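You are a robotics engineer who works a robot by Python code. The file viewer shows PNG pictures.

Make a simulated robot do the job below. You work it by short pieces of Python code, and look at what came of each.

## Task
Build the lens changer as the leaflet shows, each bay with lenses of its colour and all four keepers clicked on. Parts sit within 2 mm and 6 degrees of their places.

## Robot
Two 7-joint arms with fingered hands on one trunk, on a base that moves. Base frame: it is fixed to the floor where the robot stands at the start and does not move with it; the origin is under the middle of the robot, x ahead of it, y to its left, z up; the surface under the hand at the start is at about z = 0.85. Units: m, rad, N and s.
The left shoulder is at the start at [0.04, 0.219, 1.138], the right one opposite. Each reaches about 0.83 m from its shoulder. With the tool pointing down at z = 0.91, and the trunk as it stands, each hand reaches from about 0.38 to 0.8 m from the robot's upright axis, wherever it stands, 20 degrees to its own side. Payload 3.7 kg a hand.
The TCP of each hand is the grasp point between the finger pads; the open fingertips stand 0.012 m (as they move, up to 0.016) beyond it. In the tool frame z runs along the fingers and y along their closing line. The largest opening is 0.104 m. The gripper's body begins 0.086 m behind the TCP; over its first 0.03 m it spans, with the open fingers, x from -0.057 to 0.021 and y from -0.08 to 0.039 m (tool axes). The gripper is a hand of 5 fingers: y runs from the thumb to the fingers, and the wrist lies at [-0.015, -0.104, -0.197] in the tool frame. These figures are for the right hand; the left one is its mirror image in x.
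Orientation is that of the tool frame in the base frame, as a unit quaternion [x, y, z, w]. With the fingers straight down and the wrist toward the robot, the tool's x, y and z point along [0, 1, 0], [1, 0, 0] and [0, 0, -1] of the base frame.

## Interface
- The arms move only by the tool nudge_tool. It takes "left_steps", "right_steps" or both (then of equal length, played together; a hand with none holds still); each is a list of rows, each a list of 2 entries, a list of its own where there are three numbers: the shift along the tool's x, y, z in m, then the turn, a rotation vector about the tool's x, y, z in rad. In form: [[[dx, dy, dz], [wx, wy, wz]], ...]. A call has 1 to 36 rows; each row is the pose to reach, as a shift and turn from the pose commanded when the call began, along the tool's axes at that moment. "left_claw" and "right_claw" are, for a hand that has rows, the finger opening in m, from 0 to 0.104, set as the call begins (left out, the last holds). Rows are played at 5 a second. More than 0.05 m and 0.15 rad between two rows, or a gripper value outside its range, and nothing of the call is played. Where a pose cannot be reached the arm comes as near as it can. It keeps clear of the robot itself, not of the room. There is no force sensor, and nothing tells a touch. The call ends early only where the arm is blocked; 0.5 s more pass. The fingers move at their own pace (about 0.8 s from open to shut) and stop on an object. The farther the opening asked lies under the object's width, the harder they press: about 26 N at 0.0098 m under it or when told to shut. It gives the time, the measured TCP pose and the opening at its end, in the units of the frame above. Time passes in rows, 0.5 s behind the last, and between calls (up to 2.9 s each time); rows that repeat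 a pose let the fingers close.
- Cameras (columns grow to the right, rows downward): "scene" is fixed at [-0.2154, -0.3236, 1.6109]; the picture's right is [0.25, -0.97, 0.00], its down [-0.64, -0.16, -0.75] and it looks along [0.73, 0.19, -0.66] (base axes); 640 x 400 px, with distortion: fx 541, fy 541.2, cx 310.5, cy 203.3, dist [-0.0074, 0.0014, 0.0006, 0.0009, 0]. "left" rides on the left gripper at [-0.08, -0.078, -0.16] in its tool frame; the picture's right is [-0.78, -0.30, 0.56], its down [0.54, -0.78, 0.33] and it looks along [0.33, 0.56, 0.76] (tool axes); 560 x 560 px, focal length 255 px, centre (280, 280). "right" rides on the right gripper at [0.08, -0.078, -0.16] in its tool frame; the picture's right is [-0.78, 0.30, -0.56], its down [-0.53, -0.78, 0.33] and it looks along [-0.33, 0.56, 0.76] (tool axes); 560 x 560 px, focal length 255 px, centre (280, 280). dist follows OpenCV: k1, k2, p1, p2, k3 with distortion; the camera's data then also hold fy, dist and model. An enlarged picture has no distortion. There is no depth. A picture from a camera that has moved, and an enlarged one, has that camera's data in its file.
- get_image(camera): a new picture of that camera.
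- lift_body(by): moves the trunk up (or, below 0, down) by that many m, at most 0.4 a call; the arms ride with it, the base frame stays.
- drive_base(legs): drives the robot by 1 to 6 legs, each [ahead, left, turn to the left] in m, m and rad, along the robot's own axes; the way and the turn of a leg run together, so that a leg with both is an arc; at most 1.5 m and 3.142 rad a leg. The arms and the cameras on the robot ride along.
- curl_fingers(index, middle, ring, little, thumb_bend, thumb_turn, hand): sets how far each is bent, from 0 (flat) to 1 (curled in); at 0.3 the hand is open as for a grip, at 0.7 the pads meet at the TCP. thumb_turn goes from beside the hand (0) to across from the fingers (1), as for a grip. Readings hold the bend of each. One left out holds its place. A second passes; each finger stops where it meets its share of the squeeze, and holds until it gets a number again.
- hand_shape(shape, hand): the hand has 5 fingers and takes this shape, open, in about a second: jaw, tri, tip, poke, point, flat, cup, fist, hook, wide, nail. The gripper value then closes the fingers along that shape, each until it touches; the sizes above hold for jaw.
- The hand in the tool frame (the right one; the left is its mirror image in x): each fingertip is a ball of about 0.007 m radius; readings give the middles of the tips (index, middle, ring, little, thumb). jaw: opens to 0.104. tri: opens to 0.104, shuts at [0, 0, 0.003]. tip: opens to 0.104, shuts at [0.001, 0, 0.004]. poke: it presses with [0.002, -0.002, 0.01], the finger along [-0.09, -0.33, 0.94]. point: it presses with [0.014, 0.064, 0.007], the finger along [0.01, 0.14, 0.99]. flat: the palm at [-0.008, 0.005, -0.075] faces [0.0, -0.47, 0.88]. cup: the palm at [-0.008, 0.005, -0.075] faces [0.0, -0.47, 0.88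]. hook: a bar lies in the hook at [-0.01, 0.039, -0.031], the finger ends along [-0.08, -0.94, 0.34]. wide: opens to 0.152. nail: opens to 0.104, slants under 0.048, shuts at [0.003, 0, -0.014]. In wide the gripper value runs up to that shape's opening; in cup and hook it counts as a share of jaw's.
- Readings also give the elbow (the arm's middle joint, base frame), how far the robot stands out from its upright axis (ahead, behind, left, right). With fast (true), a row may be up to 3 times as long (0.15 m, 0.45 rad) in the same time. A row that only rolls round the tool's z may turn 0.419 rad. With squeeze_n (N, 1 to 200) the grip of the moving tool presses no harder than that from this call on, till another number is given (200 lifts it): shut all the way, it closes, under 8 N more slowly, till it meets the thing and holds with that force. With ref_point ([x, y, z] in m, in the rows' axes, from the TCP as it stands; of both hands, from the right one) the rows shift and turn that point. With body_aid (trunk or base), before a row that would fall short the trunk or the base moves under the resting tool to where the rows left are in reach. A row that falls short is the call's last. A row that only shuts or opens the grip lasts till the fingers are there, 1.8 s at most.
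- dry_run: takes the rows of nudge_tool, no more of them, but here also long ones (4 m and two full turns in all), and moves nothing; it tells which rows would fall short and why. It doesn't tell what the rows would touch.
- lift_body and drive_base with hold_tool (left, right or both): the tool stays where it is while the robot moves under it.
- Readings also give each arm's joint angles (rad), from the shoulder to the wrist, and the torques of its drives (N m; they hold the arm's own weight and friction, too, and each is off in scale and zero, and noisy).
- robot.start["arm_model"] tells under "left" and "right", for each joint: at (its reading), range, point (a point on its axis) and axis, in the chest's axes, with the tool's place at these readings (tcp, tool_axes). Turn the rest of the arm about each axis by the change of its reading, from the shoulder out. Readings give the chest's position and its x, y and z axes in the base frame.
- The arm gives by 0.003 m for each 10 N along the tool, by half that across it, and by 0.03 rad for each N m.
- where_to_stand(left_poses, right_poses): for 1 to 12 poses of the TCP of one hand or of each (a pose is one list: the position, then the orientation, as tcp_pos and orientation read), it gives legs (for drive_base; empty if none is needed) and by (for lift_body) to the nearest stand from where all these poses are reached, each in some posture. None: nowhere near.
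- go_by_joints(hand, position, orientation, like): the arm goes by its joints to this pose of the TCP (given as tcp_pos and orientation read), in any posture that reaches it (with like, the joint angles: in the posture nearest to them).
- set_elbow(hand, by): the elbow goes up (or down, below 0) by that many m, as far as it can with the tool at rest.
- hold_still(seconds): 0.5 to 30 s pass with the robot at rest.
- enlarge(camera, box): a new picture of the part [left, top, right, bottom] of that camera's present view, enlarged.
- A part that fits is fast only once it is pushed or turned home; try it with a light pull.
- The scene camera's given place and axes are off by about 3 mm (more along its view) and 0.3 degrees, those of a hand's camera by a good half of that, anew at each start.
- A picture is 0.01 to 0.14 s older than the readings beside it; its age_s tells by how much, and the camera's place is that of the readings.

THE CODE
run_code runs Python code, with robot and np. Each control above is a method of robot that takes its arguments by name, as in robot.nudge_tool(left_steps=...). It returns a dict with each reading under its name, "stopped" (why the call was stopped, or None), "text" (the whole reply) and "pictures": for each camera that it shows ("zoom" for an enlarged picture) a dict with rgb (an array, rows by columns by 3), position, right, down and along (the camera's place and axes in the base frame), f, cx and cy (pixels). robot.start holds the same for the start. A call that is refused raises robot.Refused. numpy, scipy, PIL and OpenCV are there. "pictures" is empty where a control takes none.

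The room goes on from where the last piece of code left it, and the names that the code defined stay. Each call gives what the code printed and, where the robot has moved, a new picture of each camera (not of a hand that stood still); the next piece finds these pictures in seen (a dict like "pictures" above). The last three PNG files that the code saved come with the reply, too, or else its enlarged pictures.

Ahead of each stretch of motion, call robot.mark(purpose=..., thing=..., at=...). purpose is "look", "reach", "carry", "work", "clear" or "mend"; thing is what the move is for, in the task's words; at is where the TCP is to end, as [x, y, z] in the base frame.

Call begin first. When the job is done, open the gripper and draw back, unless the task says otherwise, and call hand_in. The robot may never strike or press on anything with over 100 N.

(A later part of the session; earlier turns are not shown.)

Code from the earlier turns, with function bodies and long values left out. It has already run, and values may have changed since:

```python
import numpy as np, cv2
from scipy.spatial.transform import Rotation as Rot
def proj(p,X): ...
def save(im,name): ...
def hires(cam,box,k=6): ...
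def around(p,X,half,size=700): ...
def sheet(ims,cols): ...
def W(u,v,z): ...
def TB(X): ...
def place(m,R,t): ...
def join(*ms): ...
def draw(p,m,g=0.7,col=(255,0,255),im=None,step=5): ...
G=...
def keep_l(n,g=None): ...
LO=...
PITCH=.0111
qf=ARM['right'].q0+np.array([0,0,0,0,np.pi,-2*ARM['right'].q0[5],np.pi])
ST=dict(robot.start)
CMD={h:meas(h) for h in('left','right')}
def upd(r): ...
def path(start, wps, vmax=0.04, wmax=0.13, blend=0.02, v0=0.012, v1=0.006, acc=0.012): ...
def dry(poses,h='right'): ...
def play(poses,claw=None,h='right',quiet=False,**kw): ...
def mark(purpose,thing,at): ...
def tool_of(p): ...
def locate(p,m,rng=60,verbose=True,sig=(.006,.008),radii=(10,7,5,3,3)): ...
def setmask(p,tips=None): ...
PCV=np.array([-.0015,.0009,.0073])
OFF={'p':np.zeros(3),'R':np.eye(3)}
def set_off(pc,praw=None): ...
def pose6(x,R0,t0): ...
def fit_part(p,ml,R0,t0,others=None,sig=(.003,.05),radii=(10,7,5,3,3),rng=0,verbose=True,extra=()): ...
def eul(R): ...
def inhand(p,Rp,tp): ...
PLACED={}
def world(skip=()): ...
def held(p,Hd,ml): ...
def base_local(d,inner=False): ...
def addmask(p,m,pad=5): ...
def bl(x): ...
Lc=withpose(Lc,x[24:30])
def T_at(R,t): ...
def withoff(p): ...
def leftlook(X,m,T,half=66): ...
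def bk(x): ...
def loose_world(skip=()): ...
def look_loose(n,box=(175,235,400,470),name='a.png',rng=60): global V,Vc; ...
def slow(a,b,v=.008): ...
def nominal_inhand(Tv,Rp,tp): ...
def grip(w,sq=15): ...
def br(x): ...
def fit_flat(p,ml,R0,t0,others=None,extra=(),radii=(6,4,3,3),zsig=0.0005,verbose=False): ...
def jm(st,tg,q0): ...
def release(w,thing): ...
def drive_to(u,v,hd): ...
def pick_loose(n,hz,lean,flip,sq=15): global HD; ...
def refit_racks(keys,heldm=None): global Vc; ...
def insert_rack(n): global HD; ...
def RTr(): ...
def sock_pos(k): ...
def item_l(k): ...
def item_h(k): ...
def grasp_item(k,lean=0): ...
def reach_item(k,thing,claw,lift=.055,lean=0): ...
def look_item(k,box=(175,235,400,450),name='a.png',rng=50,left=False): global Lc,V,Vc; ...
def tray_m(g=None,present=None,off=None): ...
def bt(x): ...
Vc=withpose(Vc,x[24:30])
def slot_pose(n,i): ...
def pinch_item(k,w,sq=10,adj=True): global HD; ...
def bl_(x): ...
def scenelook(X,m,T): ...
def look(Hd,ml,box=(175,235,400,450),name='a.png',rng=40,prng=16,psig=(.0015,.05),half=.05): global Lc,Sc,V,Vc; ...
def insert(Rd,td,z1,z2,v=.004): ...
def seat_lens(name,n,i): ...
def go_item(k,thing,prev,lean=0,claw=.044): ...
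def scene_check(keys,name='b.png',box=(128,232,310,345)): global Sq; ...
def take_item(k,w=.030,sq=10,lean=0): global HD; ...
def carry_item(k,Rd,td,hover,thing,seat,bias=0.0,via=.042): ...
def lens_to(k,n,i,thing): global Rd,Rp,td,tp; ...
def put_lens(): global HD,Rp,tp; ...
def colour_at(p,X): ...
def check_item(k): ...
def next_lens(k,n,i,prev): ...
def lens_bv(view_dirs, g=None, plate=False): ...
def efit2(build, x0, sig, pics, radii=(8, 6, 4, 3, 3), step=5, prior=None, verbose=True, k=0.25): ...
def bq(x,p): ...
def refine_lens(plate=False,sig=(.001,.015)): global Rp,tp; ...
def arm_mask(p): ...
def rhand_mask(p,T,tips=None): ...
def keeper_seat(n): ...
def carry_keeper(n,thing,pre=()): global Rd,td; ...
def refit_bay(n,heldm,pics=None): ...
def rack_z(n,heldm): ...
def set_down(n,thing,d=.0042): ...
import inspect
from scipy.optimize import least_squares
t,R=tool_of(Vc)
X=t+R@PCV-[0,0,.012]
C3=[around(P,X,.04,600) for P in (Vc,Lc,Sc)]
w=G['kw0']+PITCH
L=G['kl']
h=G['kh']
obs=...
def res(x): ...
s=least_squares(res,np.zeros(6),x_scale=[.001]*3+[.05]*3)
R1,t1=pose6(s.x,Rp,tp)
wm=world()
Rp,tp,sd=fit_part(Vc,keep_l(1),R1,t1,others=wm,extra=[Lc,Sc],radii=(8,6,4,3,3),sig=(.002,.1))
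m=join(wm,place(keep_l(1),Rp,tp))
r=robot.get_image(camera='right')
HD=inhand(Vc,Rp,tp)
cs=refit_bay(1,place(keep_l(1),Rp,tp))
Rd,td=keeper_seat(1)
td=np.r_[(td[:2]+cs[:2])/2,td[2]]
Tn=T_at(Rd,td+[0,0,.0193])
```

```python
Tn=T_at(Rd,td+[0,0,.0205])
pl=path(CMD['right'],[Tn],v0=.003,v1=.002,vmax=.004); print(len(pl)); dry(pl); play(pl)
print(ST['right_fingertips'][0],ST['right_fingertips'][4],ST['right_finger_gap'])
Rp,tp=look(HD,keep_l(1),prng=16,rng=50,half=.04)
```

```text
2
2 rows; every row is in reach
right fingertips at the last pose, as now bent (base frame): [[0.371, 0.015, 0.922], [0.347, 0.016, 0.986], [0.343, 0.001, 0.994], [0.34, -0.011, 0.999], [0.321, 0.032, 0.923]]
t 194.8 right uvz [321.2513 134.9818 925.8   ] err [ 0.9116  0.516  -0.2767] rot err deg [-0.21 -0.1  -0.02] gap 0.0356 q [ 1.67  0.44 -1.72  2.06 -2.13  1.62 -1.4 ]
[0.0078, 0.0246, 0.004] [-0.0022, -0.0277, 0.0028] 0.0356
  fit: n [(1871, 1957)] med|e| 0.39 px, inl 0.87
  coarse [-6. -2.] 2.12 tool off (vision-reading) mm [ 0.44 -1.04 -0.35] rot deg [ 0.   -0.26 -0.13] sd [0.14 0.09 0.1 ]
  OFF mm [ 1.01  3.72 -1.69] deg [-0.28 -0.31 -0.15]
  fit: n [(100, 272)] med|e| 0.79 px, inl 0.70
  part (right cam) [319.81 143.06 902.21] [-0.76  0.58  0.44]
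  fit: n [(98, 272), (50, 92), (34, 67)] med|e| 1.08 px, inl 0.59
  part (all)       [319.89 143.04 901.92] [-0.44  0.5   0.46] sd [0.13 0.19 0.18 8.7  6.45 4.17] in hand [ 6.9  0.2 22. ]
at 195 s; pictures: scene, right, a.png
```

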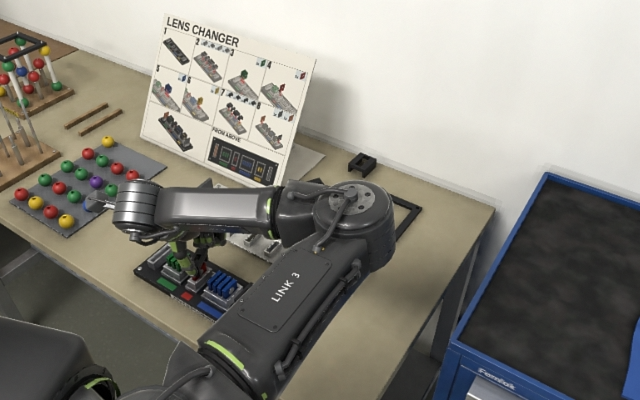

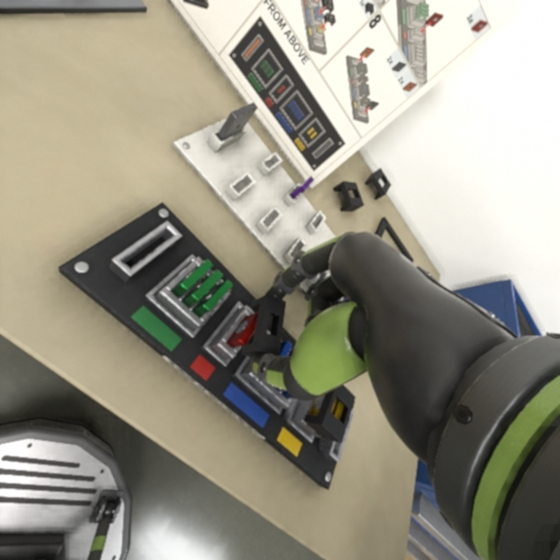

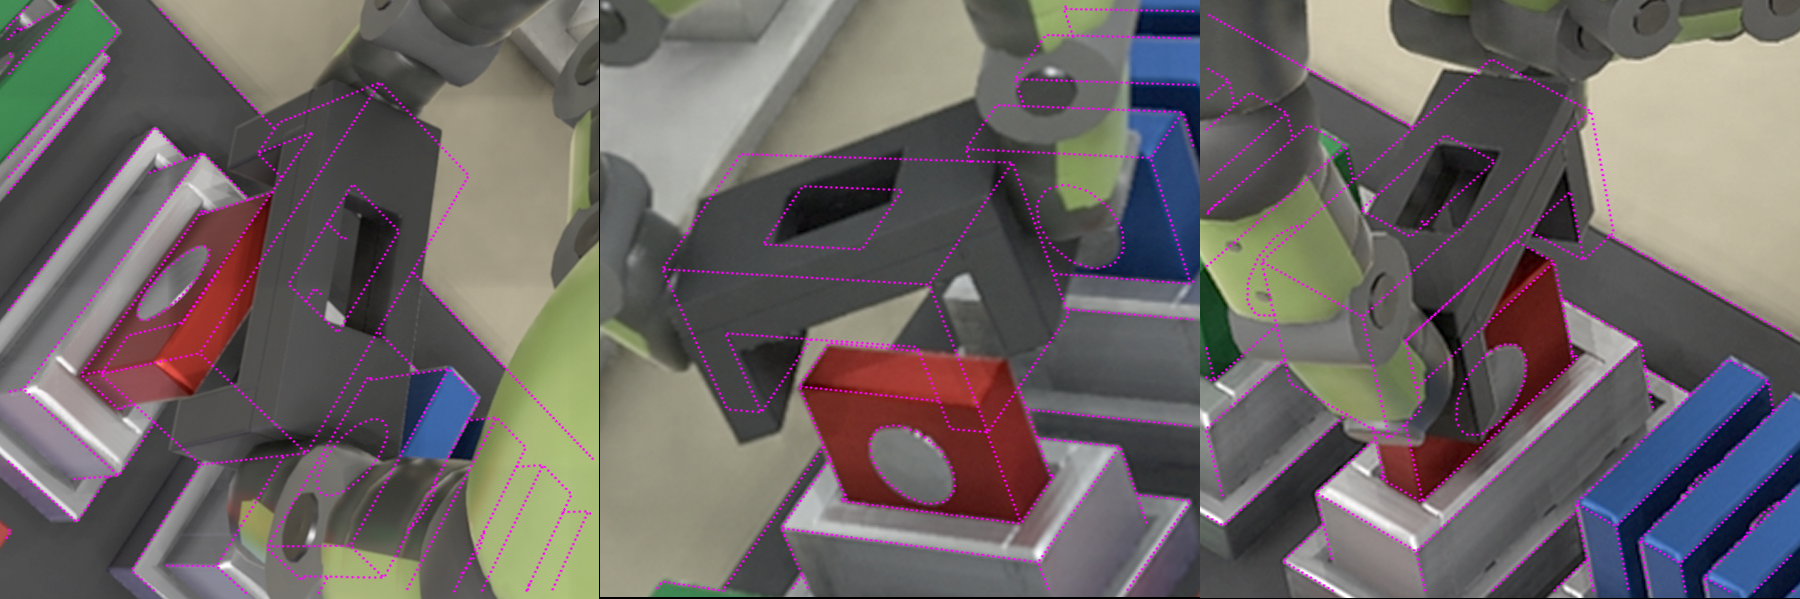

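```python
for i in range(5):
    r=upd(robot.hold_still(seconds=0.5)); print(ST.get('time',None),ST['right_fingertips'][0],ST['right_fingertips'][4],ST['right_finger_gap'],[ (k,v) for k,v in ST.items() if 'bend' in k and 'right' in k])
print(r['text'])
```

```text
None [0.0005, 0.0239, 0.0042] [0.003, -0.0282, 0.0031] 0.0329 [('right_bend', [0.56, 1.0, 1.0, 1.0, 0.55, 0.99])]
None [-0.0001, 0.0243, 0.004] [0.0037, -0.027, 0.0026] 0.033 [('right_bend', [0.56, 1.0, 1.0, 1.0, 0.55, 0.99])]
None [0.0039, 0.0249, 0.0037] [0.0019, -0.028, 0.0033] 0.0346 [('right_bend', [0.56, 1.0, 1.0, 1.0, 0.55, 1.0])]
None [0.0047, 0.0245, 0.0038] [-0.0007, -0.0266, 0.0034] 0.035 [('right_bend', [0.56, 1.0, 1.0, 1.0, 0.55, 1.0])]
None [0.0043, 0.0242, 0.0043] [0.0018, -0.0278, 0.0037] 0.0351 [('right_bend', [0.56, 1.0, 1.0, 1.0, 0.55, 1.0])]
t: 197.4
left_tcp_pos: [0.2077, 0.4495, 1.1089]
left_orientation: [0.924, 0.383, -0.001, 0.002]
left_finger_gap: 0.104
left_shape: jaw
left_bend: [0.3, 0.3, 0.3, 0.3, 0.3, 0.97]
left_fingertips: [[-0.0069, 0.058, 0.0038], [0.0109, 0.059, 0.004], [0.0286, 0.0599, 0.0003], [0.043, 0.0567, -0.0189], [0.0002, -0.0594, 0.0023]]
left_joint angles: [1.639, 1.738, -1.007, 2.054, 2.115, -1.517, -0.323]
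left_joint torques: [4.13, -0.51, 7.89, -0.9, 0.27, 1.01, -0.05]
left_elbow: [-0.094, 0.6127, 1.1449]
right_tcp_pos: [0.3489, 0.0204, 0.9275]
right_orientation: [0.75, 0.66, -0.04, 0.017]
right_finger_gap: 0.0351
right_shape: tip
right_bend: [0.56, 1.0, 1.0, 1.0, 0.55, 1.0]
right_fingertips: [[0.0043, 0.0242, 0.0043], [-0.0093, -0.0024, -0.0591], [-0.0252, -0.0044, -0.0667], [-0.0373, -0.0059, -0.0702], [0.0018, -0.0278, 0.0037]]
right_joint angles: [1.674, 0.438, -1.717, 2.063, -2.135, 1.623, -1.398]
right_joint torques: [19.72, -0.37, 8.39, -0.85, -1.07, 0.07, -0.13]
right_elbow: [0.2399, -0.2581, 1.1659]
trunk travel left (down, up): [-0.376, 0.096]
robot x, y, heading: [-0.0952, 0.0768, -0.001]
stands out: [0.491, 0.359, 0.6, 0.396]
chest position: [-0.0912, 0.0786, 1.1379]
chest axes: [[1.0, 0.0023, -0.001], [-0.0023, 1.0, -0.0016], [0.001, 0.0016, 1.0]]
at 197 s; pictures: scene
```

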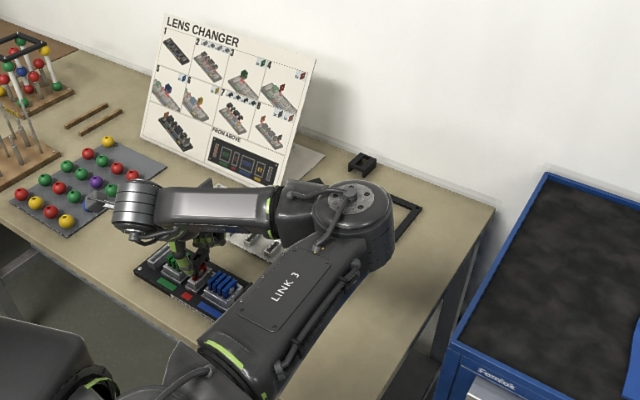

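```python
mark('mend','steady the pinch on the keeper',CMD['right'][0])
play([CMD['right']],claw=0.0,squeeze_n=12,quiet=True); print(ST['right_fingertips'][0],ST['right_fingertips'][4],ST['right_finger_gap'])
for i in range(3):
    r=upd(robot.hold_still(seconds=0.5)); print(ST['right_fingertips'][0],ST['right_fingertips'][4],ST['right_finger_gap'])
V=hires('right',(175,235,400,450)); save(V['rgb'],'a.png')
```

```text
[-0.0014, 0.024, 0.0044] [0.0047, -0.0297, 0.0033] 0.0338
[-0.0014, 0.024, 0.0044] [0.0015, -0.0289, 0.0026] 0.0346
[-0.0002, 0.0256, 0.0041] [0.0009, -0.027, 0.0024] 0.0361
[-0.0002, 0.0256, 0.0041] [0.0009, -0.027, 0.0024] 0.0361
at 199 s; pictures: scene, a.png
```

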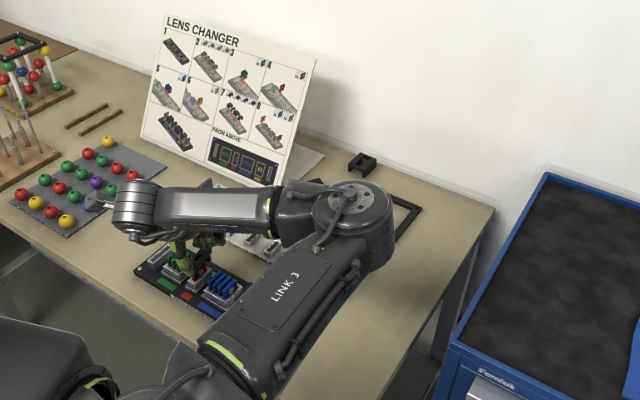

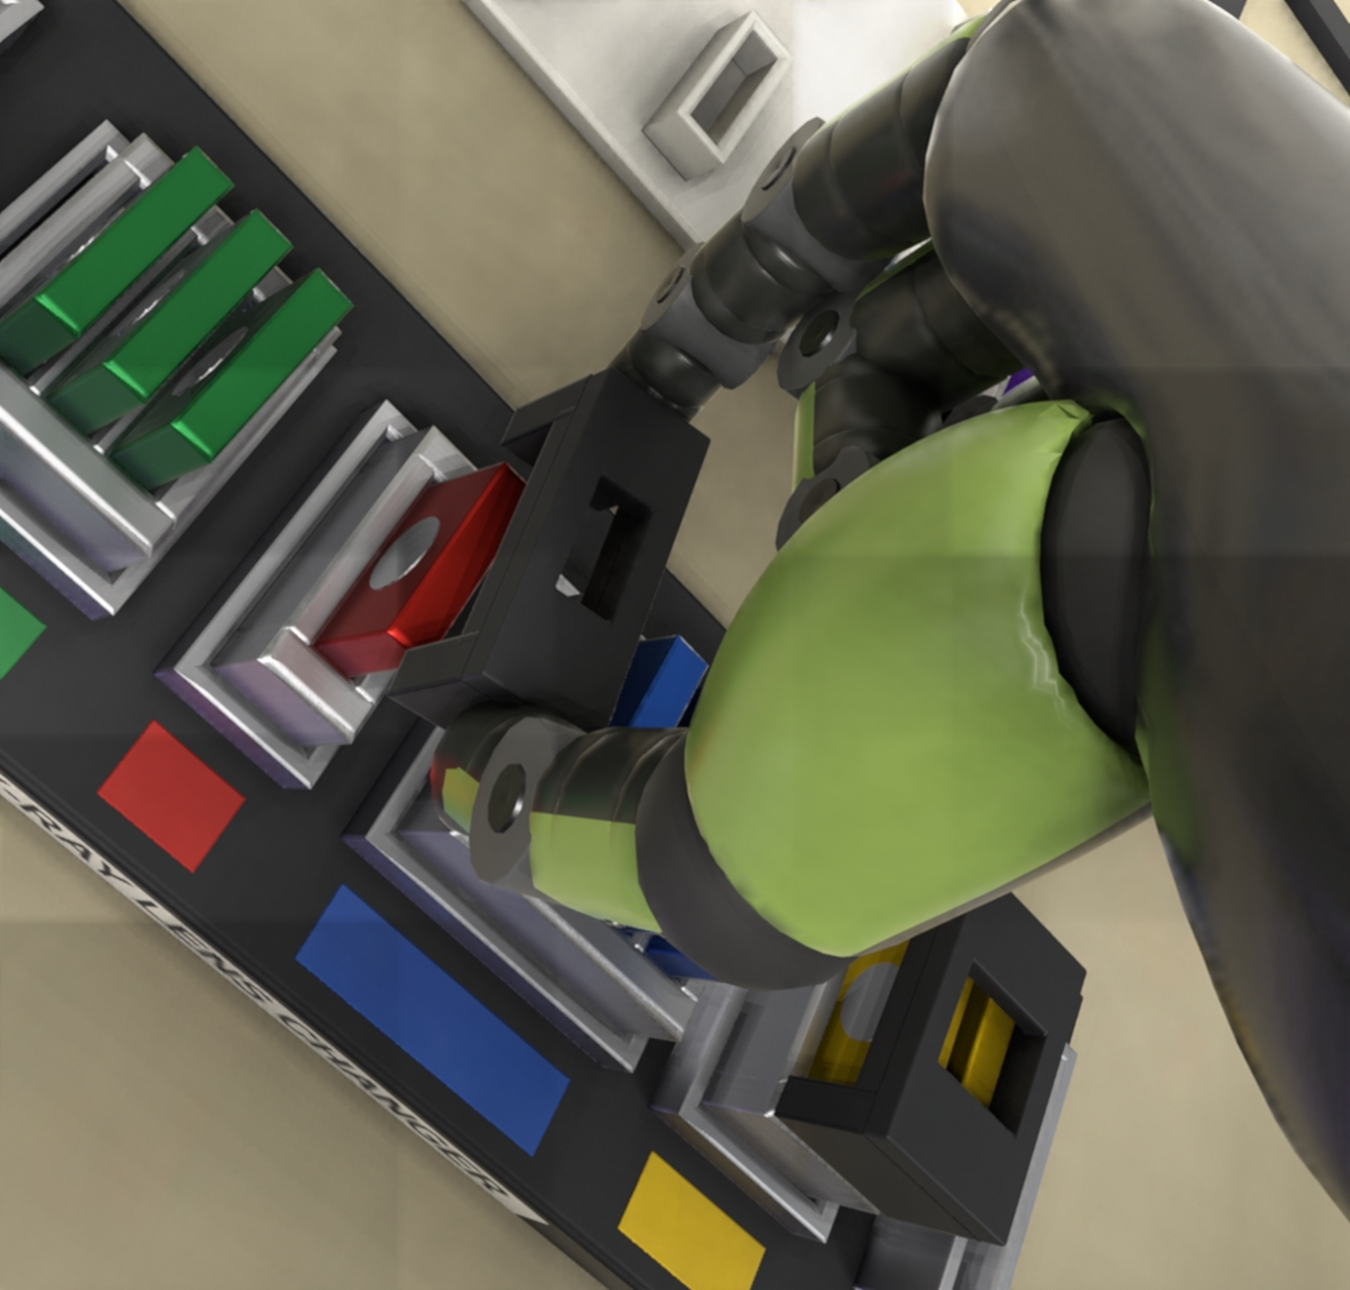

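```python
def guess_inhand(hz=.0186):
    a,b=np.array(ST['right_fingertips'][0]),np.array(ST['right_fingertips'][4])
    ex=(a-b)/np.linalg.norm(a-b); ez=np.array([0,0,-1.]); ez-=ex*(ez@ex); ez/=np.linalg.norm(ez); Rk=np.c_[ex,np.cross(ez,ex),ez]
    return Rk,(a+b)/2+ex*.002-ez*hz
Hg=guess_inhand()
Rp,tp=look(Hg,keep_l(1),prng=24,rng=50,half=.04,psig=(.002,.1))
```

```text
fit: n [(1918, 1971)] med|e| 0.41 px, inl 0.88
  coarse [4. 0.] 2.18 tool off (vision-reading) mm [-0.39  0.58  0.23] rot deg [-0.03 -0.14 -0.18] sd [0.14 0.09 0.1 ]
  OFF mm [ 0.62  4.3  -1.46] deg [-0.24 -0.34 -0.28]
  fit: n [(230, 241)] med|e| 0.45 px, inl 0.94
  part (right cam) [320.15 137.67 903.51] [-3.18  0.74 10.43]
  fit: n [(229, 243), (82, 87), (78, 82)] med|e| 0.36 px, inl 0.89
  part (all)       [320.56 137.47 902.88] [-2.98  0.7  10.29] sd [0.07 0.09 0.08 4.36 3.08 2.3 ] in hand [ 0.6 -0.1 21.8]
at 199 s; pictures: a.png
```

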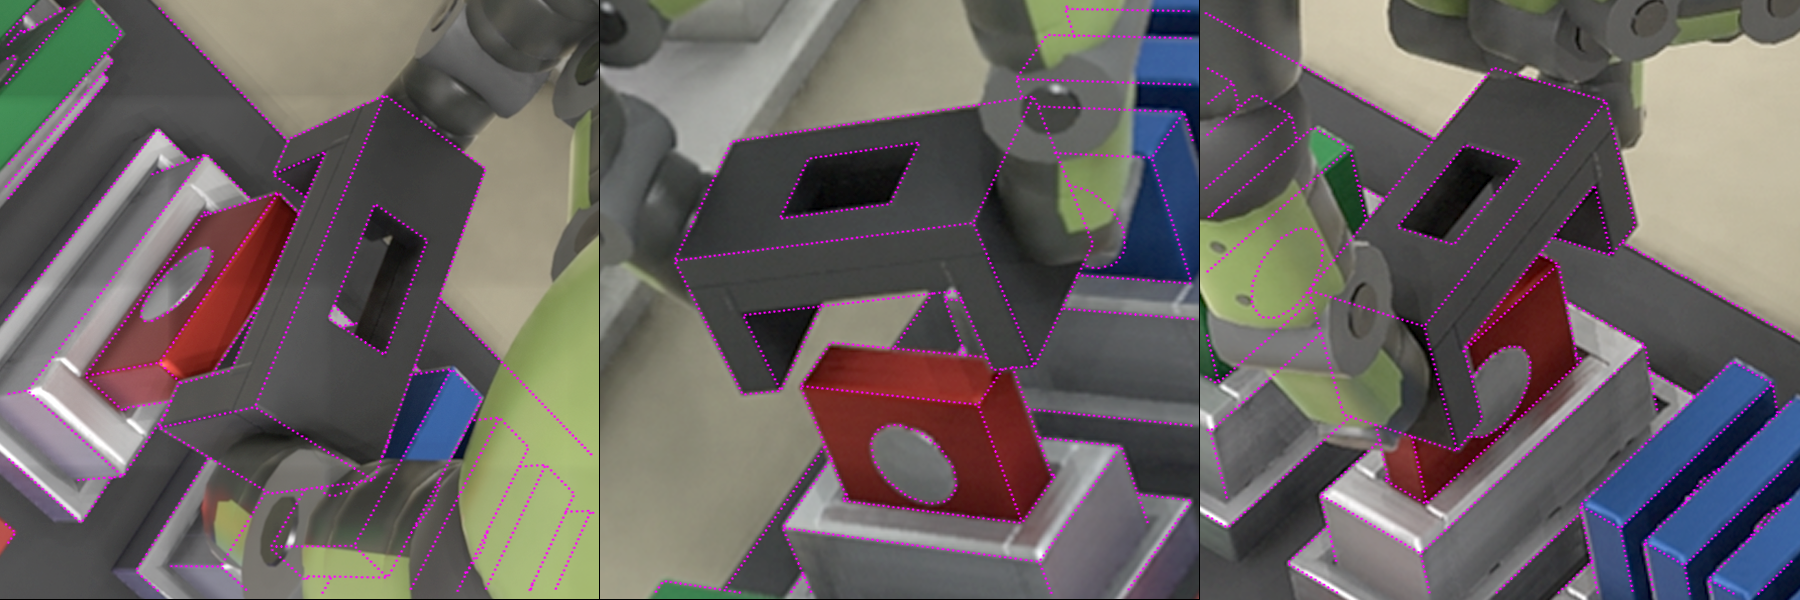

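```python
HD=inhand(Vc,Rp,tp)
mark('carry','keeper onto the red bay',T_at(Rd,td)[0])
Tn=T_at(Rd,td+[0,0,.0193])
pl=path(CMD['right'],[Tn],v0=.003,v1=.002,vmax=.004); play(pl)
print(ST['right_fingertips'][0],ST['right_fingertips'][4],ST['right_finger_gap'])
Rp,tp=look(HD,keep_l(1),prng=16,rng=50,half=.04); print('err',(TB(tp-td)*1000).round(2))
```

```text
t 200.5 right uvz [319.8459 138.9397 926.3   ] err [0.2129 0.6936 1.4593] rot err deg [-0.21 -0.27  0.04] gap 0.0367 q [ 1.65  0.4  -1.7   2.04 -2.13  1.71 -1.21]
[0.0002, 0.0246, 0.0042] [0.0001, -0.029, 0.0023] 0.0367
  fit: n [(1764, 1825)] med|e| 0.46 px, inl 0.88
  coarse [-4. -2.] 2.14 tool off (vision-reading) mm [ 0.09 -0.64  0.24] rot deg [-0.04 -0.27 -0.24] sd [0.14 0.09 0.11]
  OFF mm [ 0.7   3.66 -1.22] deg [-0.28 -0.4  -0.13]
  fit: n [(220, 242)] med|e| 0.24 px, inl 0.91
  part (right cam) [319.63 140.86 902.2 ] [-1.    0.28  2.22]
  fit: n [(220, 242), (71, 77), (88, 93)] med|e| 0.33 px, inl 0.90
  part (all)       [319.82 140.71 901.86] [-0.96  0.21  2.2 ] sd [0.07 0.09 0.08 4.08 2.96 2.24] in hand [-0.5 -0.4 21.8]
err [-0.07 -1.76 19.56]
at 201 s; pictures: scene, right, a.png
```

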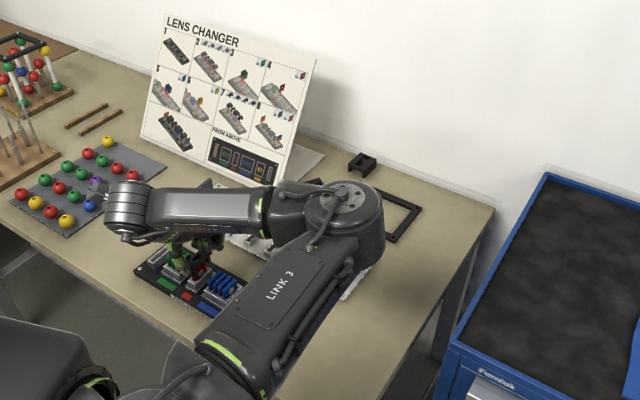

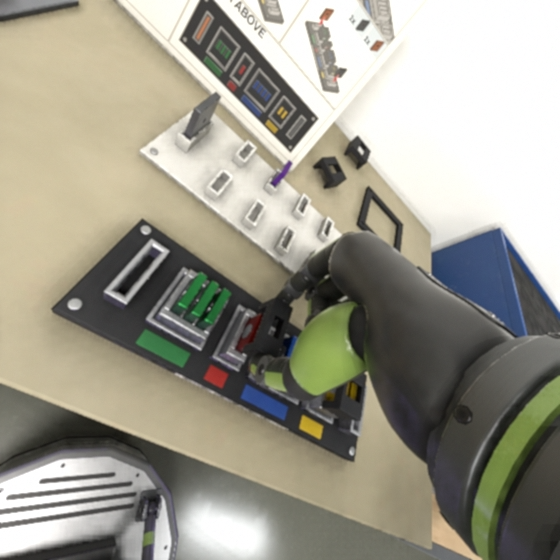

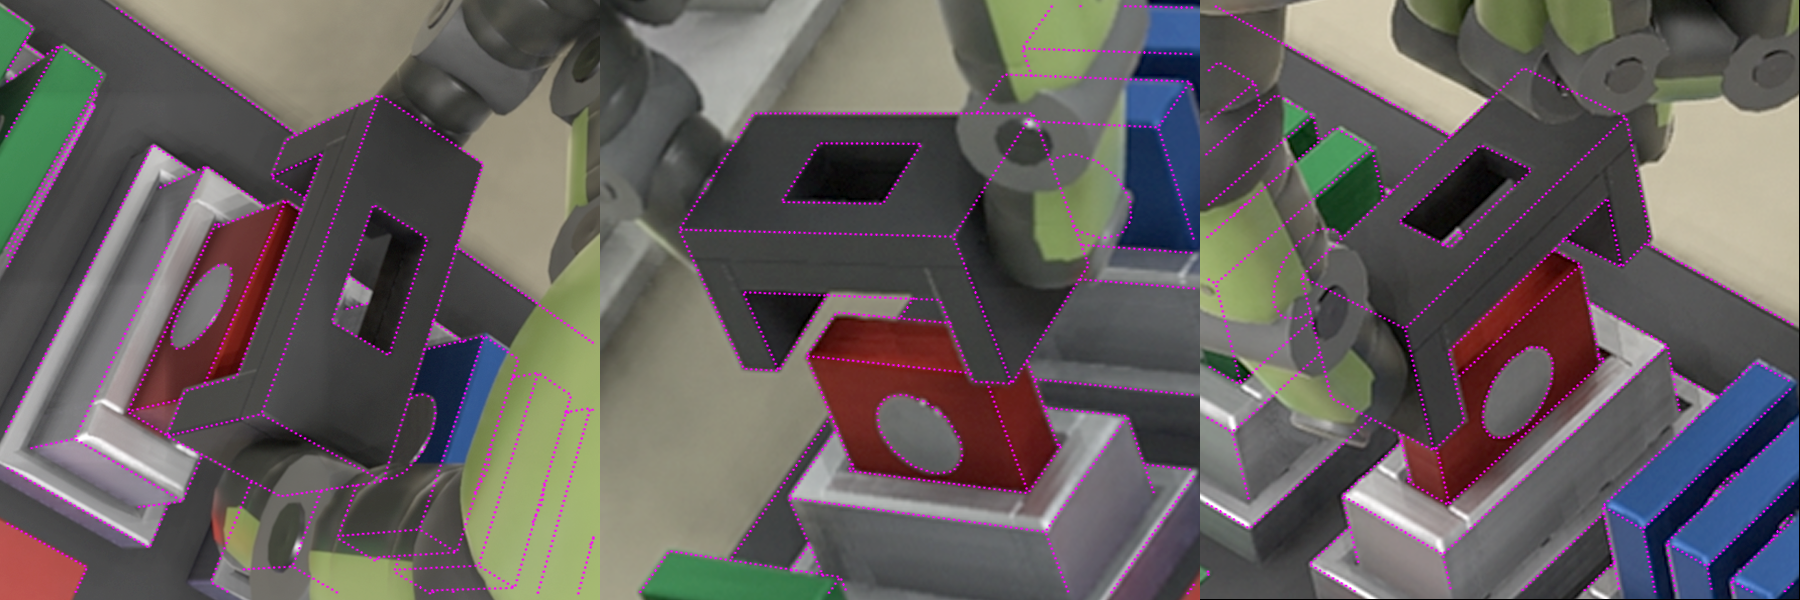

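```python
HD=inhand(Vc,Rp,tp)
insert(Rd,td,.0188,.0035)
print(ST['right_fingertips'][0],ST['right_fingertips'][4],ST['right_finger_gap'])
Rp,tp=look(HD,keep_l(1),prng=16,rng=50,half=.04); print('err',(TB(tp-td)*1000).round(2))
```

```text
t 202.0 right uvz [319.2893 139.9094 909.4   ] err [-0.3776  0.2877  0.6037] rot err deg [-0.1  -0.16  0.11] gap 0.0367 q [ 1.62  0.39 -1.73  2.04 -2.17  1.7  -1.15]
[0.0002, 0.0246, 0.0042] [0.0001, -0.029, 0.0023] 0.0367
  fit: n [(1761, 1799)] med|e| 0.50 px, inl 0.85
  coarse [ 2. -2.] 2.17 tool off (vision-reading) mm [-0.28  0.22 -0.19] rot deg [-0.14 -0.29 -0.2 ] sd [0.13 0.09 0.1 ]
  OFF mm [ 0.42  3.88 -1.42] deg [-0.23 -0.43  0.02]
  fit: n [(234, 245)] med|e| 0.62 px, inl 0.85
  part (right cam) [319.5  143.02 885.87] [0.83 0.   0.51]
  fit: n [(232, 243), (67, 72), (89, 90)] med|e| 0.48 px, inl 0.84
  part (all)       [319.56 142.94 885.71] [0.79 0.06 0.42] sd [0.06 0.09 0.08 4.15 2.87 2.51] in hand [-0.2 -0.4 21.7]
err [-0.33  0.46  3.41]
at 202 s; pictures: scene, right, a.png
```

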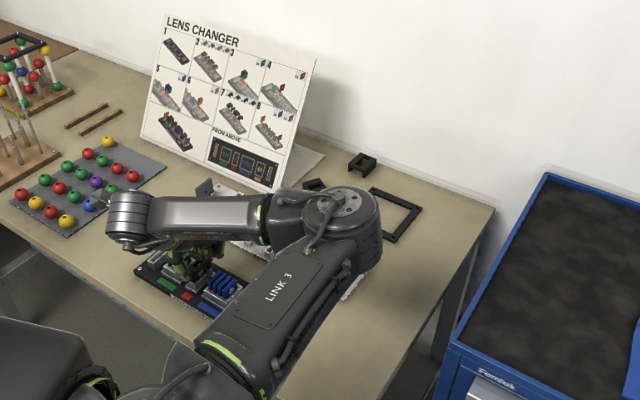

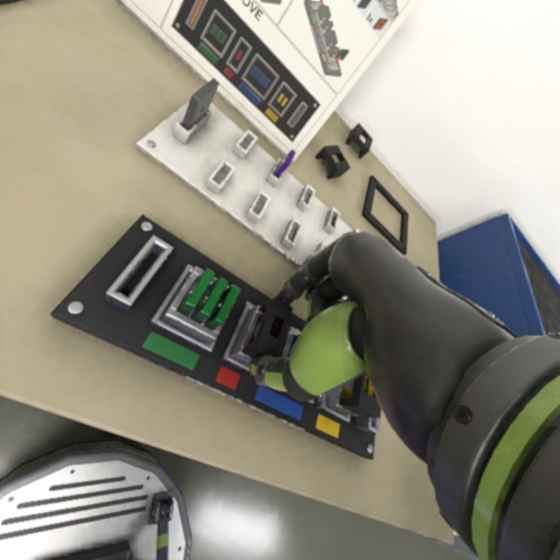

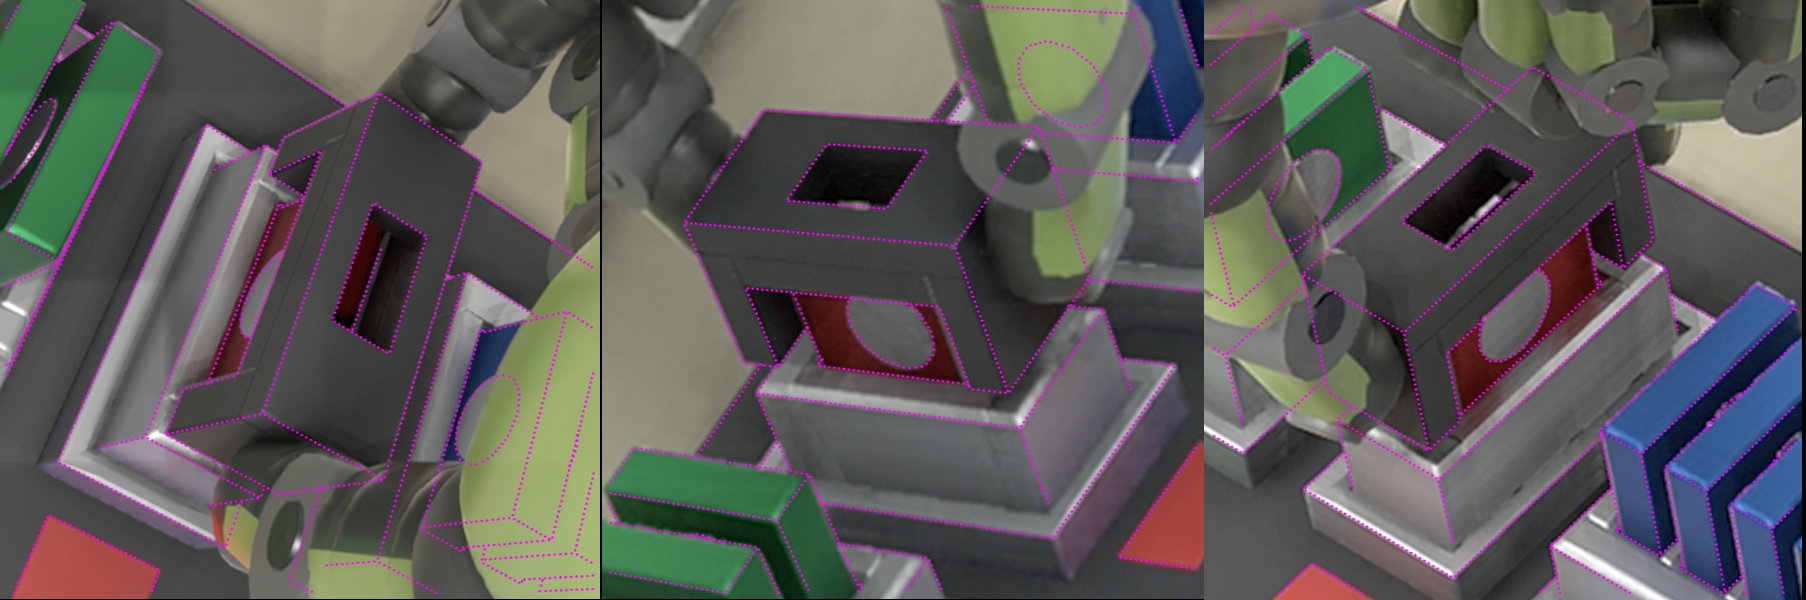

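```python
HD=inhand(Vc,Rp,tp)
Tp=T_at(Rd,td+[0,0,-.0065]); mark('work','press the keeper home on the red bay',Tp[0])
play(path(CMD['right'],[T_at(Rd,td+[0,0,.001]),Tp],v0=.002,v1=.001,vmax=.0025))
print(ST['right_fingertips'][0],ST['right_fingertips'][4],ST['right_finger_gap'],ST['right_joint torques'])
OFFS=dict(OFF)
Rp,tp=look(HD,keep_l(1),prng=16,rng=50,half=.04); print('err',(TB(tp-td)*1000).round(2))
```

```text
t 203.2 right uvz [319.6539 140.6756 904.2   ] err [-0.3291  1.2211  5.3248] rot err deg [ 0.05 -0.22 -0.11] gap 0.0379 q [ 1.61  0.38 -1.74  2.02 -2.17  1.71 -1.15]
[0.0002, 0.0246, 0.0042] [-0.0007, -0.0288, 0.0029] 0.0379 [14.58, -0.68, 4.67, -0.87, -0.29, -0.17, -0.19]
  fit: n [(1642, 1778)] med|e| 0.54 px, inl 0.81
  coarse [-14.   6.] 1.68 tool off (vision-reading) mm [0.76 0.26 4.82] rot deg [-0.23 -0.06 -0.22] sd [0.15 0.09 0.1 ]
  OFF mm [1.19 4.13 3.4 ] deg [-0.13 -0.29 -0.23]
  fit: n [(221, 238)] med|e| 0.58 px, inl 0.78
  part (right cam) [320.   142.72 881.72] [ 0.88 -0.01  0.29]
  fit: n [(222, 238), (66, 71), (82, 84)] med|e| 0.52 px, inl 0.82
  part (all)       [319.82 142.77 882.11] [ 0.5   0.06 -0.01] sd [0.06 0.09 0.08 3.95 3.11 2.63] in hand [-0.3 -1.2 20.2]
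err [-0.08  0.3  -0.19]
at 203 s; pictures: scene, right, a.png
```

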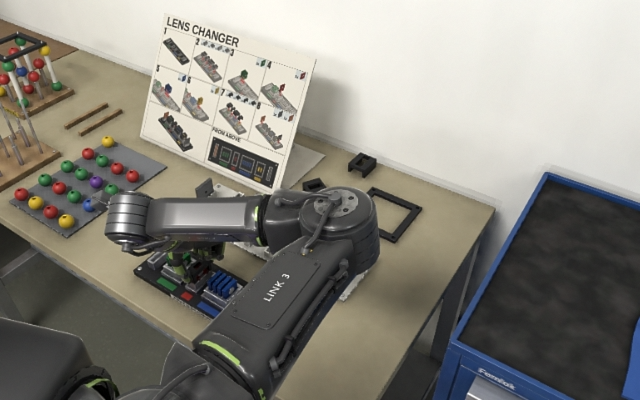

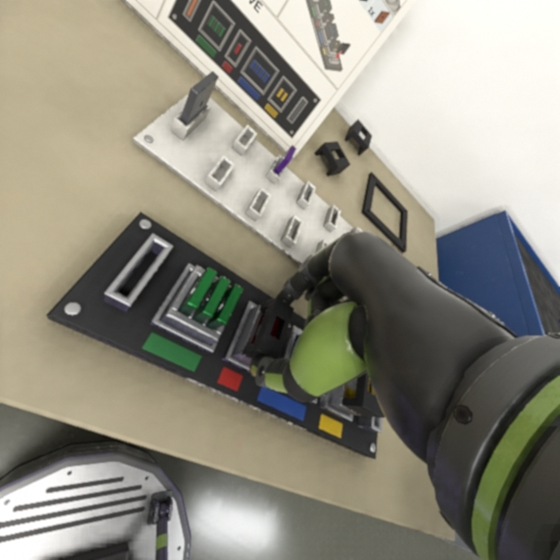

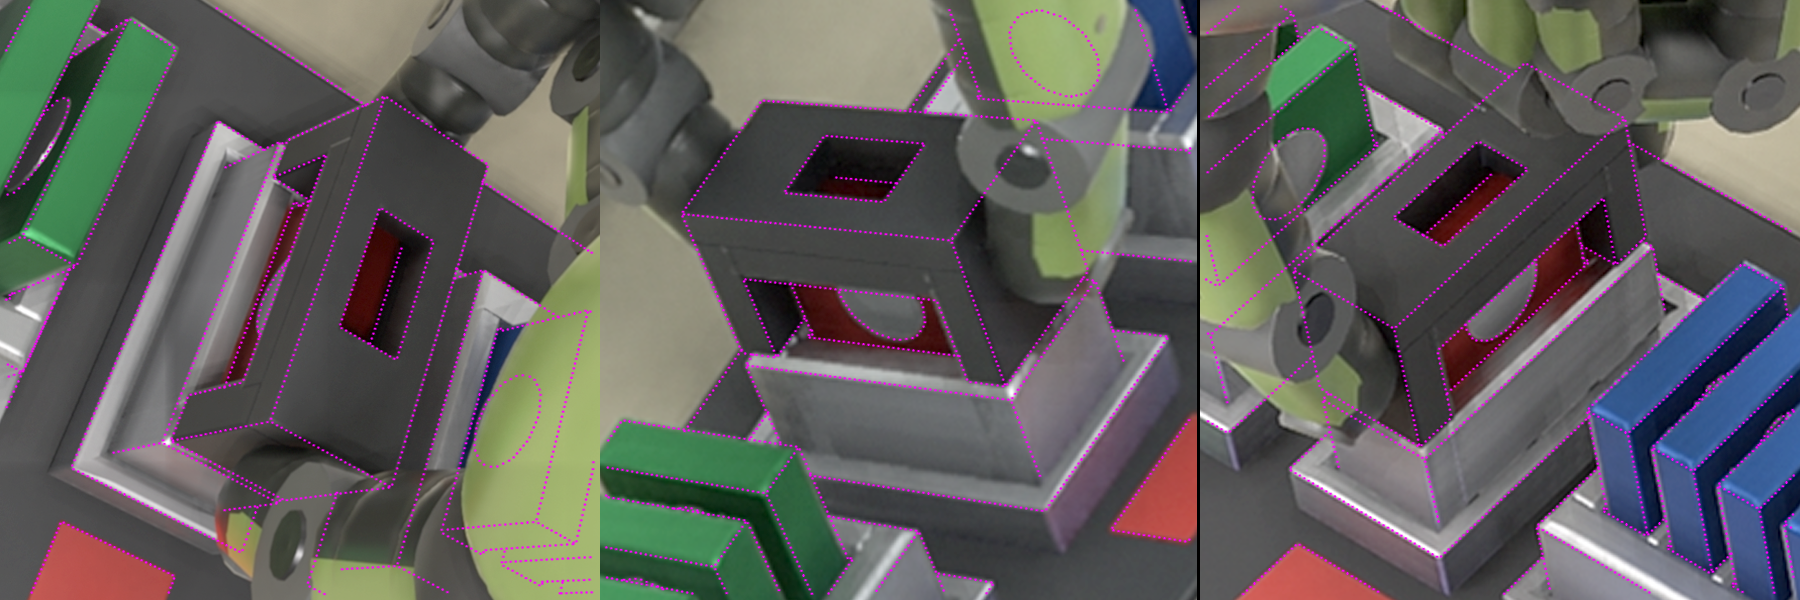

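```python
OFF.update(OFFS)
c0=CMD['right']; Tn=(c0[0]+W(0,0,.0088),c0[1]); mark('work','light pull on the red keeper',Tn[0])
play(path(c0,[Tn],v0=.003,v1=.001,vmax=.003))
Rp,tp=look(HD,keep_l(1),prng=16,rng=50,half=.04); print('err',(TB(tp-td)*1000).round(2))
t2=rack_z(1,place(keep_l(1),Rp,tp))
```

```text
t 204.5 right uvz [319.882  140.3321 908.7   ] err [-0.101   0.8777  1.0248] rot err deg [-0.07  0.01 -0.11] gap 0.0379 q [ 1.62  0.38 -1.73  2.02 -2.16  1.72 -1.15]
  fit: n [(1635, 1740)] med|e| 0.49 px, inl 0.83
  coarse [0. 2.] 2.01 tool off (vision-reading) mm [ 0.54 -0.18 -1.07] rot deg [-0.14 -0.2  -0.22] sd [0.12 0.09 0.1 ]
  OFF mm [ 0.97  3.69 -2.49] deg [-0.22 -0.22 -0.21]
  fit: n [(225, 241)] med|e| 0.70 px, inl 0.85
  part (right cam) [319.75 142.65 884.04] [ 1.59 -0.02  0.35]
  fit: n [(224, 240), (59, 67), (84, 85)] med|e| 0.41 px, inl 0.86
  part (all)       [319.75 142.51 883.91] [1.38 0.12 0.05] sd [0.06 0.09 0.07 3.91 3.17 2.57] in hand [-0.  -1.  21.3]
err [-0.14  0.04  1.61]
  fit: n [(105, 110), (40, 41), (48, 48)] med|e| 0.30 px, inl 0.97
  rack shift [-0.02 -0.24  1.59]
at 204 s; pictures: scene, right, a.png
```

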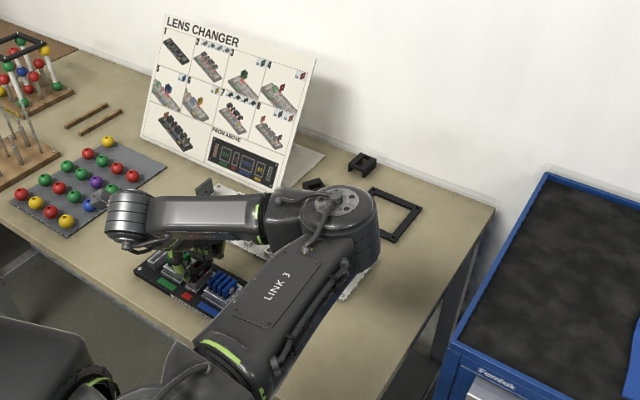

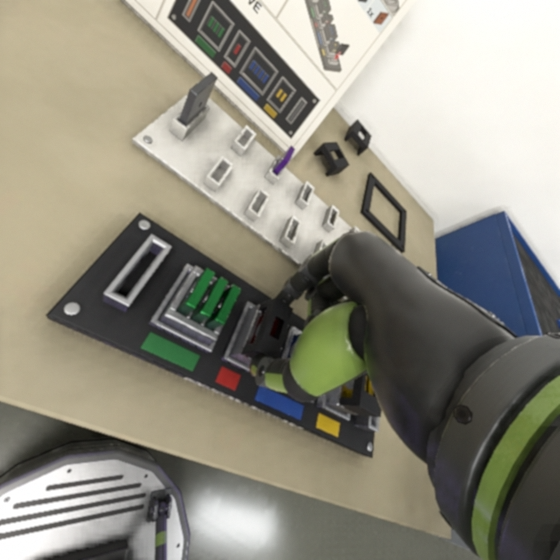

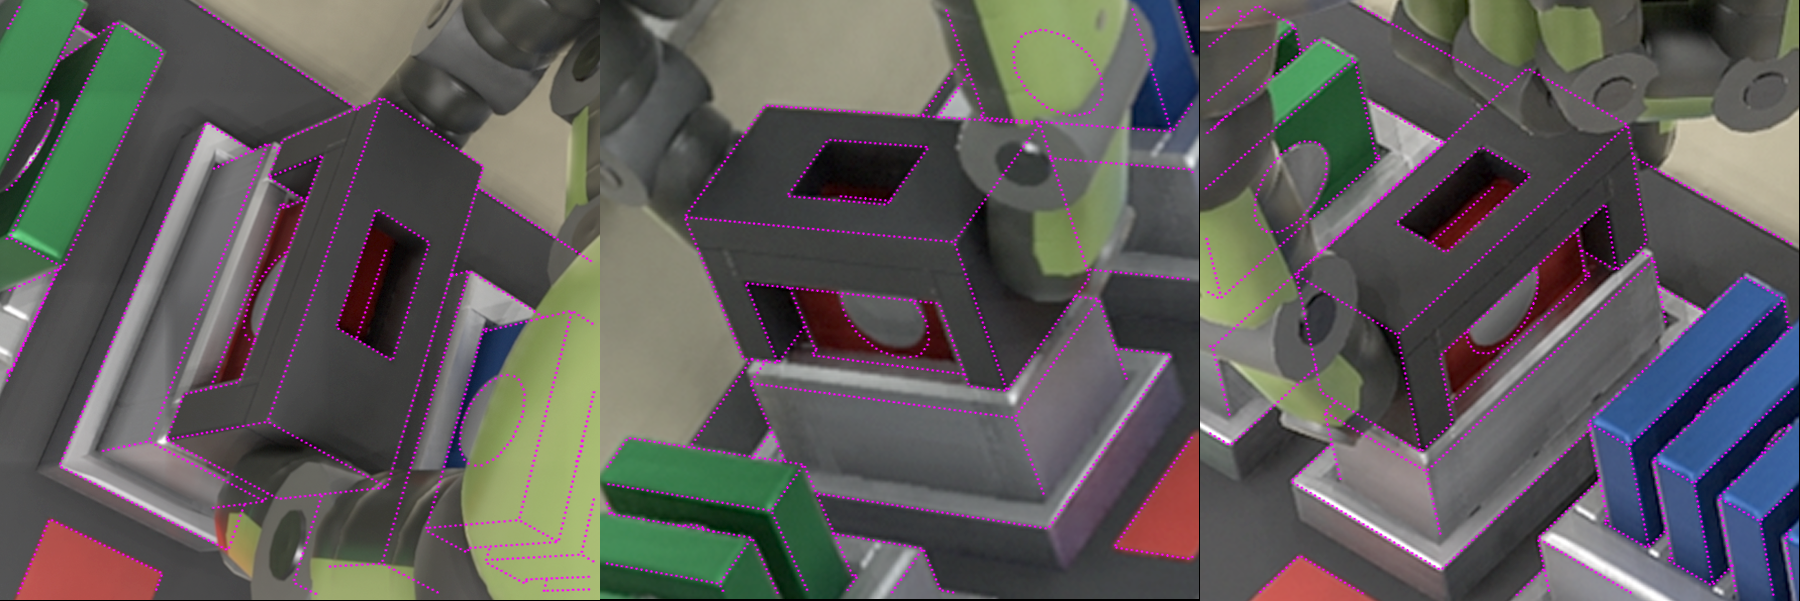

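```python
set_down(1,'keeper on the red bay',.0031)
print(ST['right_finger_gap'])
Rk,tk=PLACED['k1'][1:]
V=setmask(hires('right',(175,235,400,450))); V0=withoff(V)
Vc=locate(V0,world(),rng=30); set_off(Vc,V)
t,R=tool_of(Vc)
Lc=leftlook(t+R@PCV,world(),(t,R),46); Sc=scenelook(t+R@PCV,world(),(t,R))
Rp,tp,sd=fit_part(Vc,keep_l(1),Rk,tk,others=world(['k1']),extra=[Lc,Sc],radii=(8,6,4,3,3)); print((TB(tp)*1000).round(2),eul(Rp))
t2=rack_z(1,place(keep_l(1),Rp,tp))
print(LO, qf, ST['right_joint angles'])
print(robot.start['arm_model']['right'])
```

```text
0.0573
  fit: n [(1858, 1956)] med|e| 0.58 px, inl 0.78
  coarse [-8.  0.] 1.89 tool off (vision-reading) mm [ 0.08 -0.08  1.52] rot deg [-0.03 -0.11 -0.18] sd [0.1  0.08 0.09]
  OFF mm [ 1.04  3.61 -0.97] deg [-0.17 -0.18 -0.18]
  fit: n [(311, 327), (79, 85), (106, 109)] med|e| 0.55 px, inl 0.86
[319.93 143.09 882.3 ] [ 0.67  0.02 -0.46]
  fit: n [(113, 115), (37, 37), (47, 48)] med|e| 0.23 px, inl 0.94
  rack shift [ 0.1   0.29 -0.01]
{'r2': [np.float64(0.35229902713180755), np.float64(-0.3126978343058095), np.float64(-8.430474939718968)], 'r1': [np.float64(0.5497500737613826), np.float64(-0.3743321098093392), np.float64(68.53875714774946)], 'k3': [np.float64(0.6519693362440019), np.float64(-0.10780550423378135), np.float64(38.58909901367835)], 'k4': [np.float64(0.7637524895819535), np.float64(-0.19056789490063739), np.float64(68.10564145068885)], 'k1': [np.float64(0.5068629196716736), np.float64(-0.33605687546920116), np.float64(89.15532430182321)], 'k2': [np.float64(0.4459065959194949), np.float64(0.19264091286767573), np.float64(-9.870803346526287)], 'r3': [np.float64(0.7006500860844022), np.float64(-0.363633601821299), np.float64(78.82369670518602)], 'r4': [np.float64(0.23217836112748824), np.float64(-0.2199577919447335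), np.float64(101.43025573521503)]} [ 1.113   1.2889 -0.4981  2.189   1.3549 -1.7036  0.7351] [1.614, 0.38, -1.733, 2.023, -2.166, 1.712, -1.148]
{'at': [1.113, 1.28893, -0.49812, 2.18899, -1.78669, 1.70362, -2.40646], 'range': [[-1.15192, 2.96706], [-0.40143, 2.56563], [-2.56563, 2.56563], [0.03491, 2.51327], [-2.86234, 2.86234], [-2.00713, 2.00713], [-3.00197, 3.00197]], 'point': [[0.0382, -0.1488, 0.0009], [0.0382, -0.2174, 0.001], [0.0619, -0.3088, -0.0105], [0.1334, -0.5194, -0.0257], [0.1942, -0.4711, 0.0305], [0.295, -0.3385, 0.1395], [0.3282, -0.3387, 0.0957]], 'axis': [[0.0, -1.0, 0.0016], [-0.4406, -0.0014, -0.8977], [0.2497, -0.9607, -0.1211], [-0.5469, -0.2431, 0.8011], [0.5064, 0.6659, 0.5478], [-0.5339, 0.741, -0.4072], [0.6041, -0.0026, -0.7969]], 'slides': [False, False, False, False, False, False, False], 'tcp': [0.4, -0.3242, -0.0574], 'tool_axes': [[0.0008, 1.0, -0.0027], [1.0, -0.0008, 0.0029], [0.0029, -0.0027, -1.0]]}
at 206 s; pictures: scene, right, 1094_zoom.png, 1096_zoom.png, 1097_zoom.png
```

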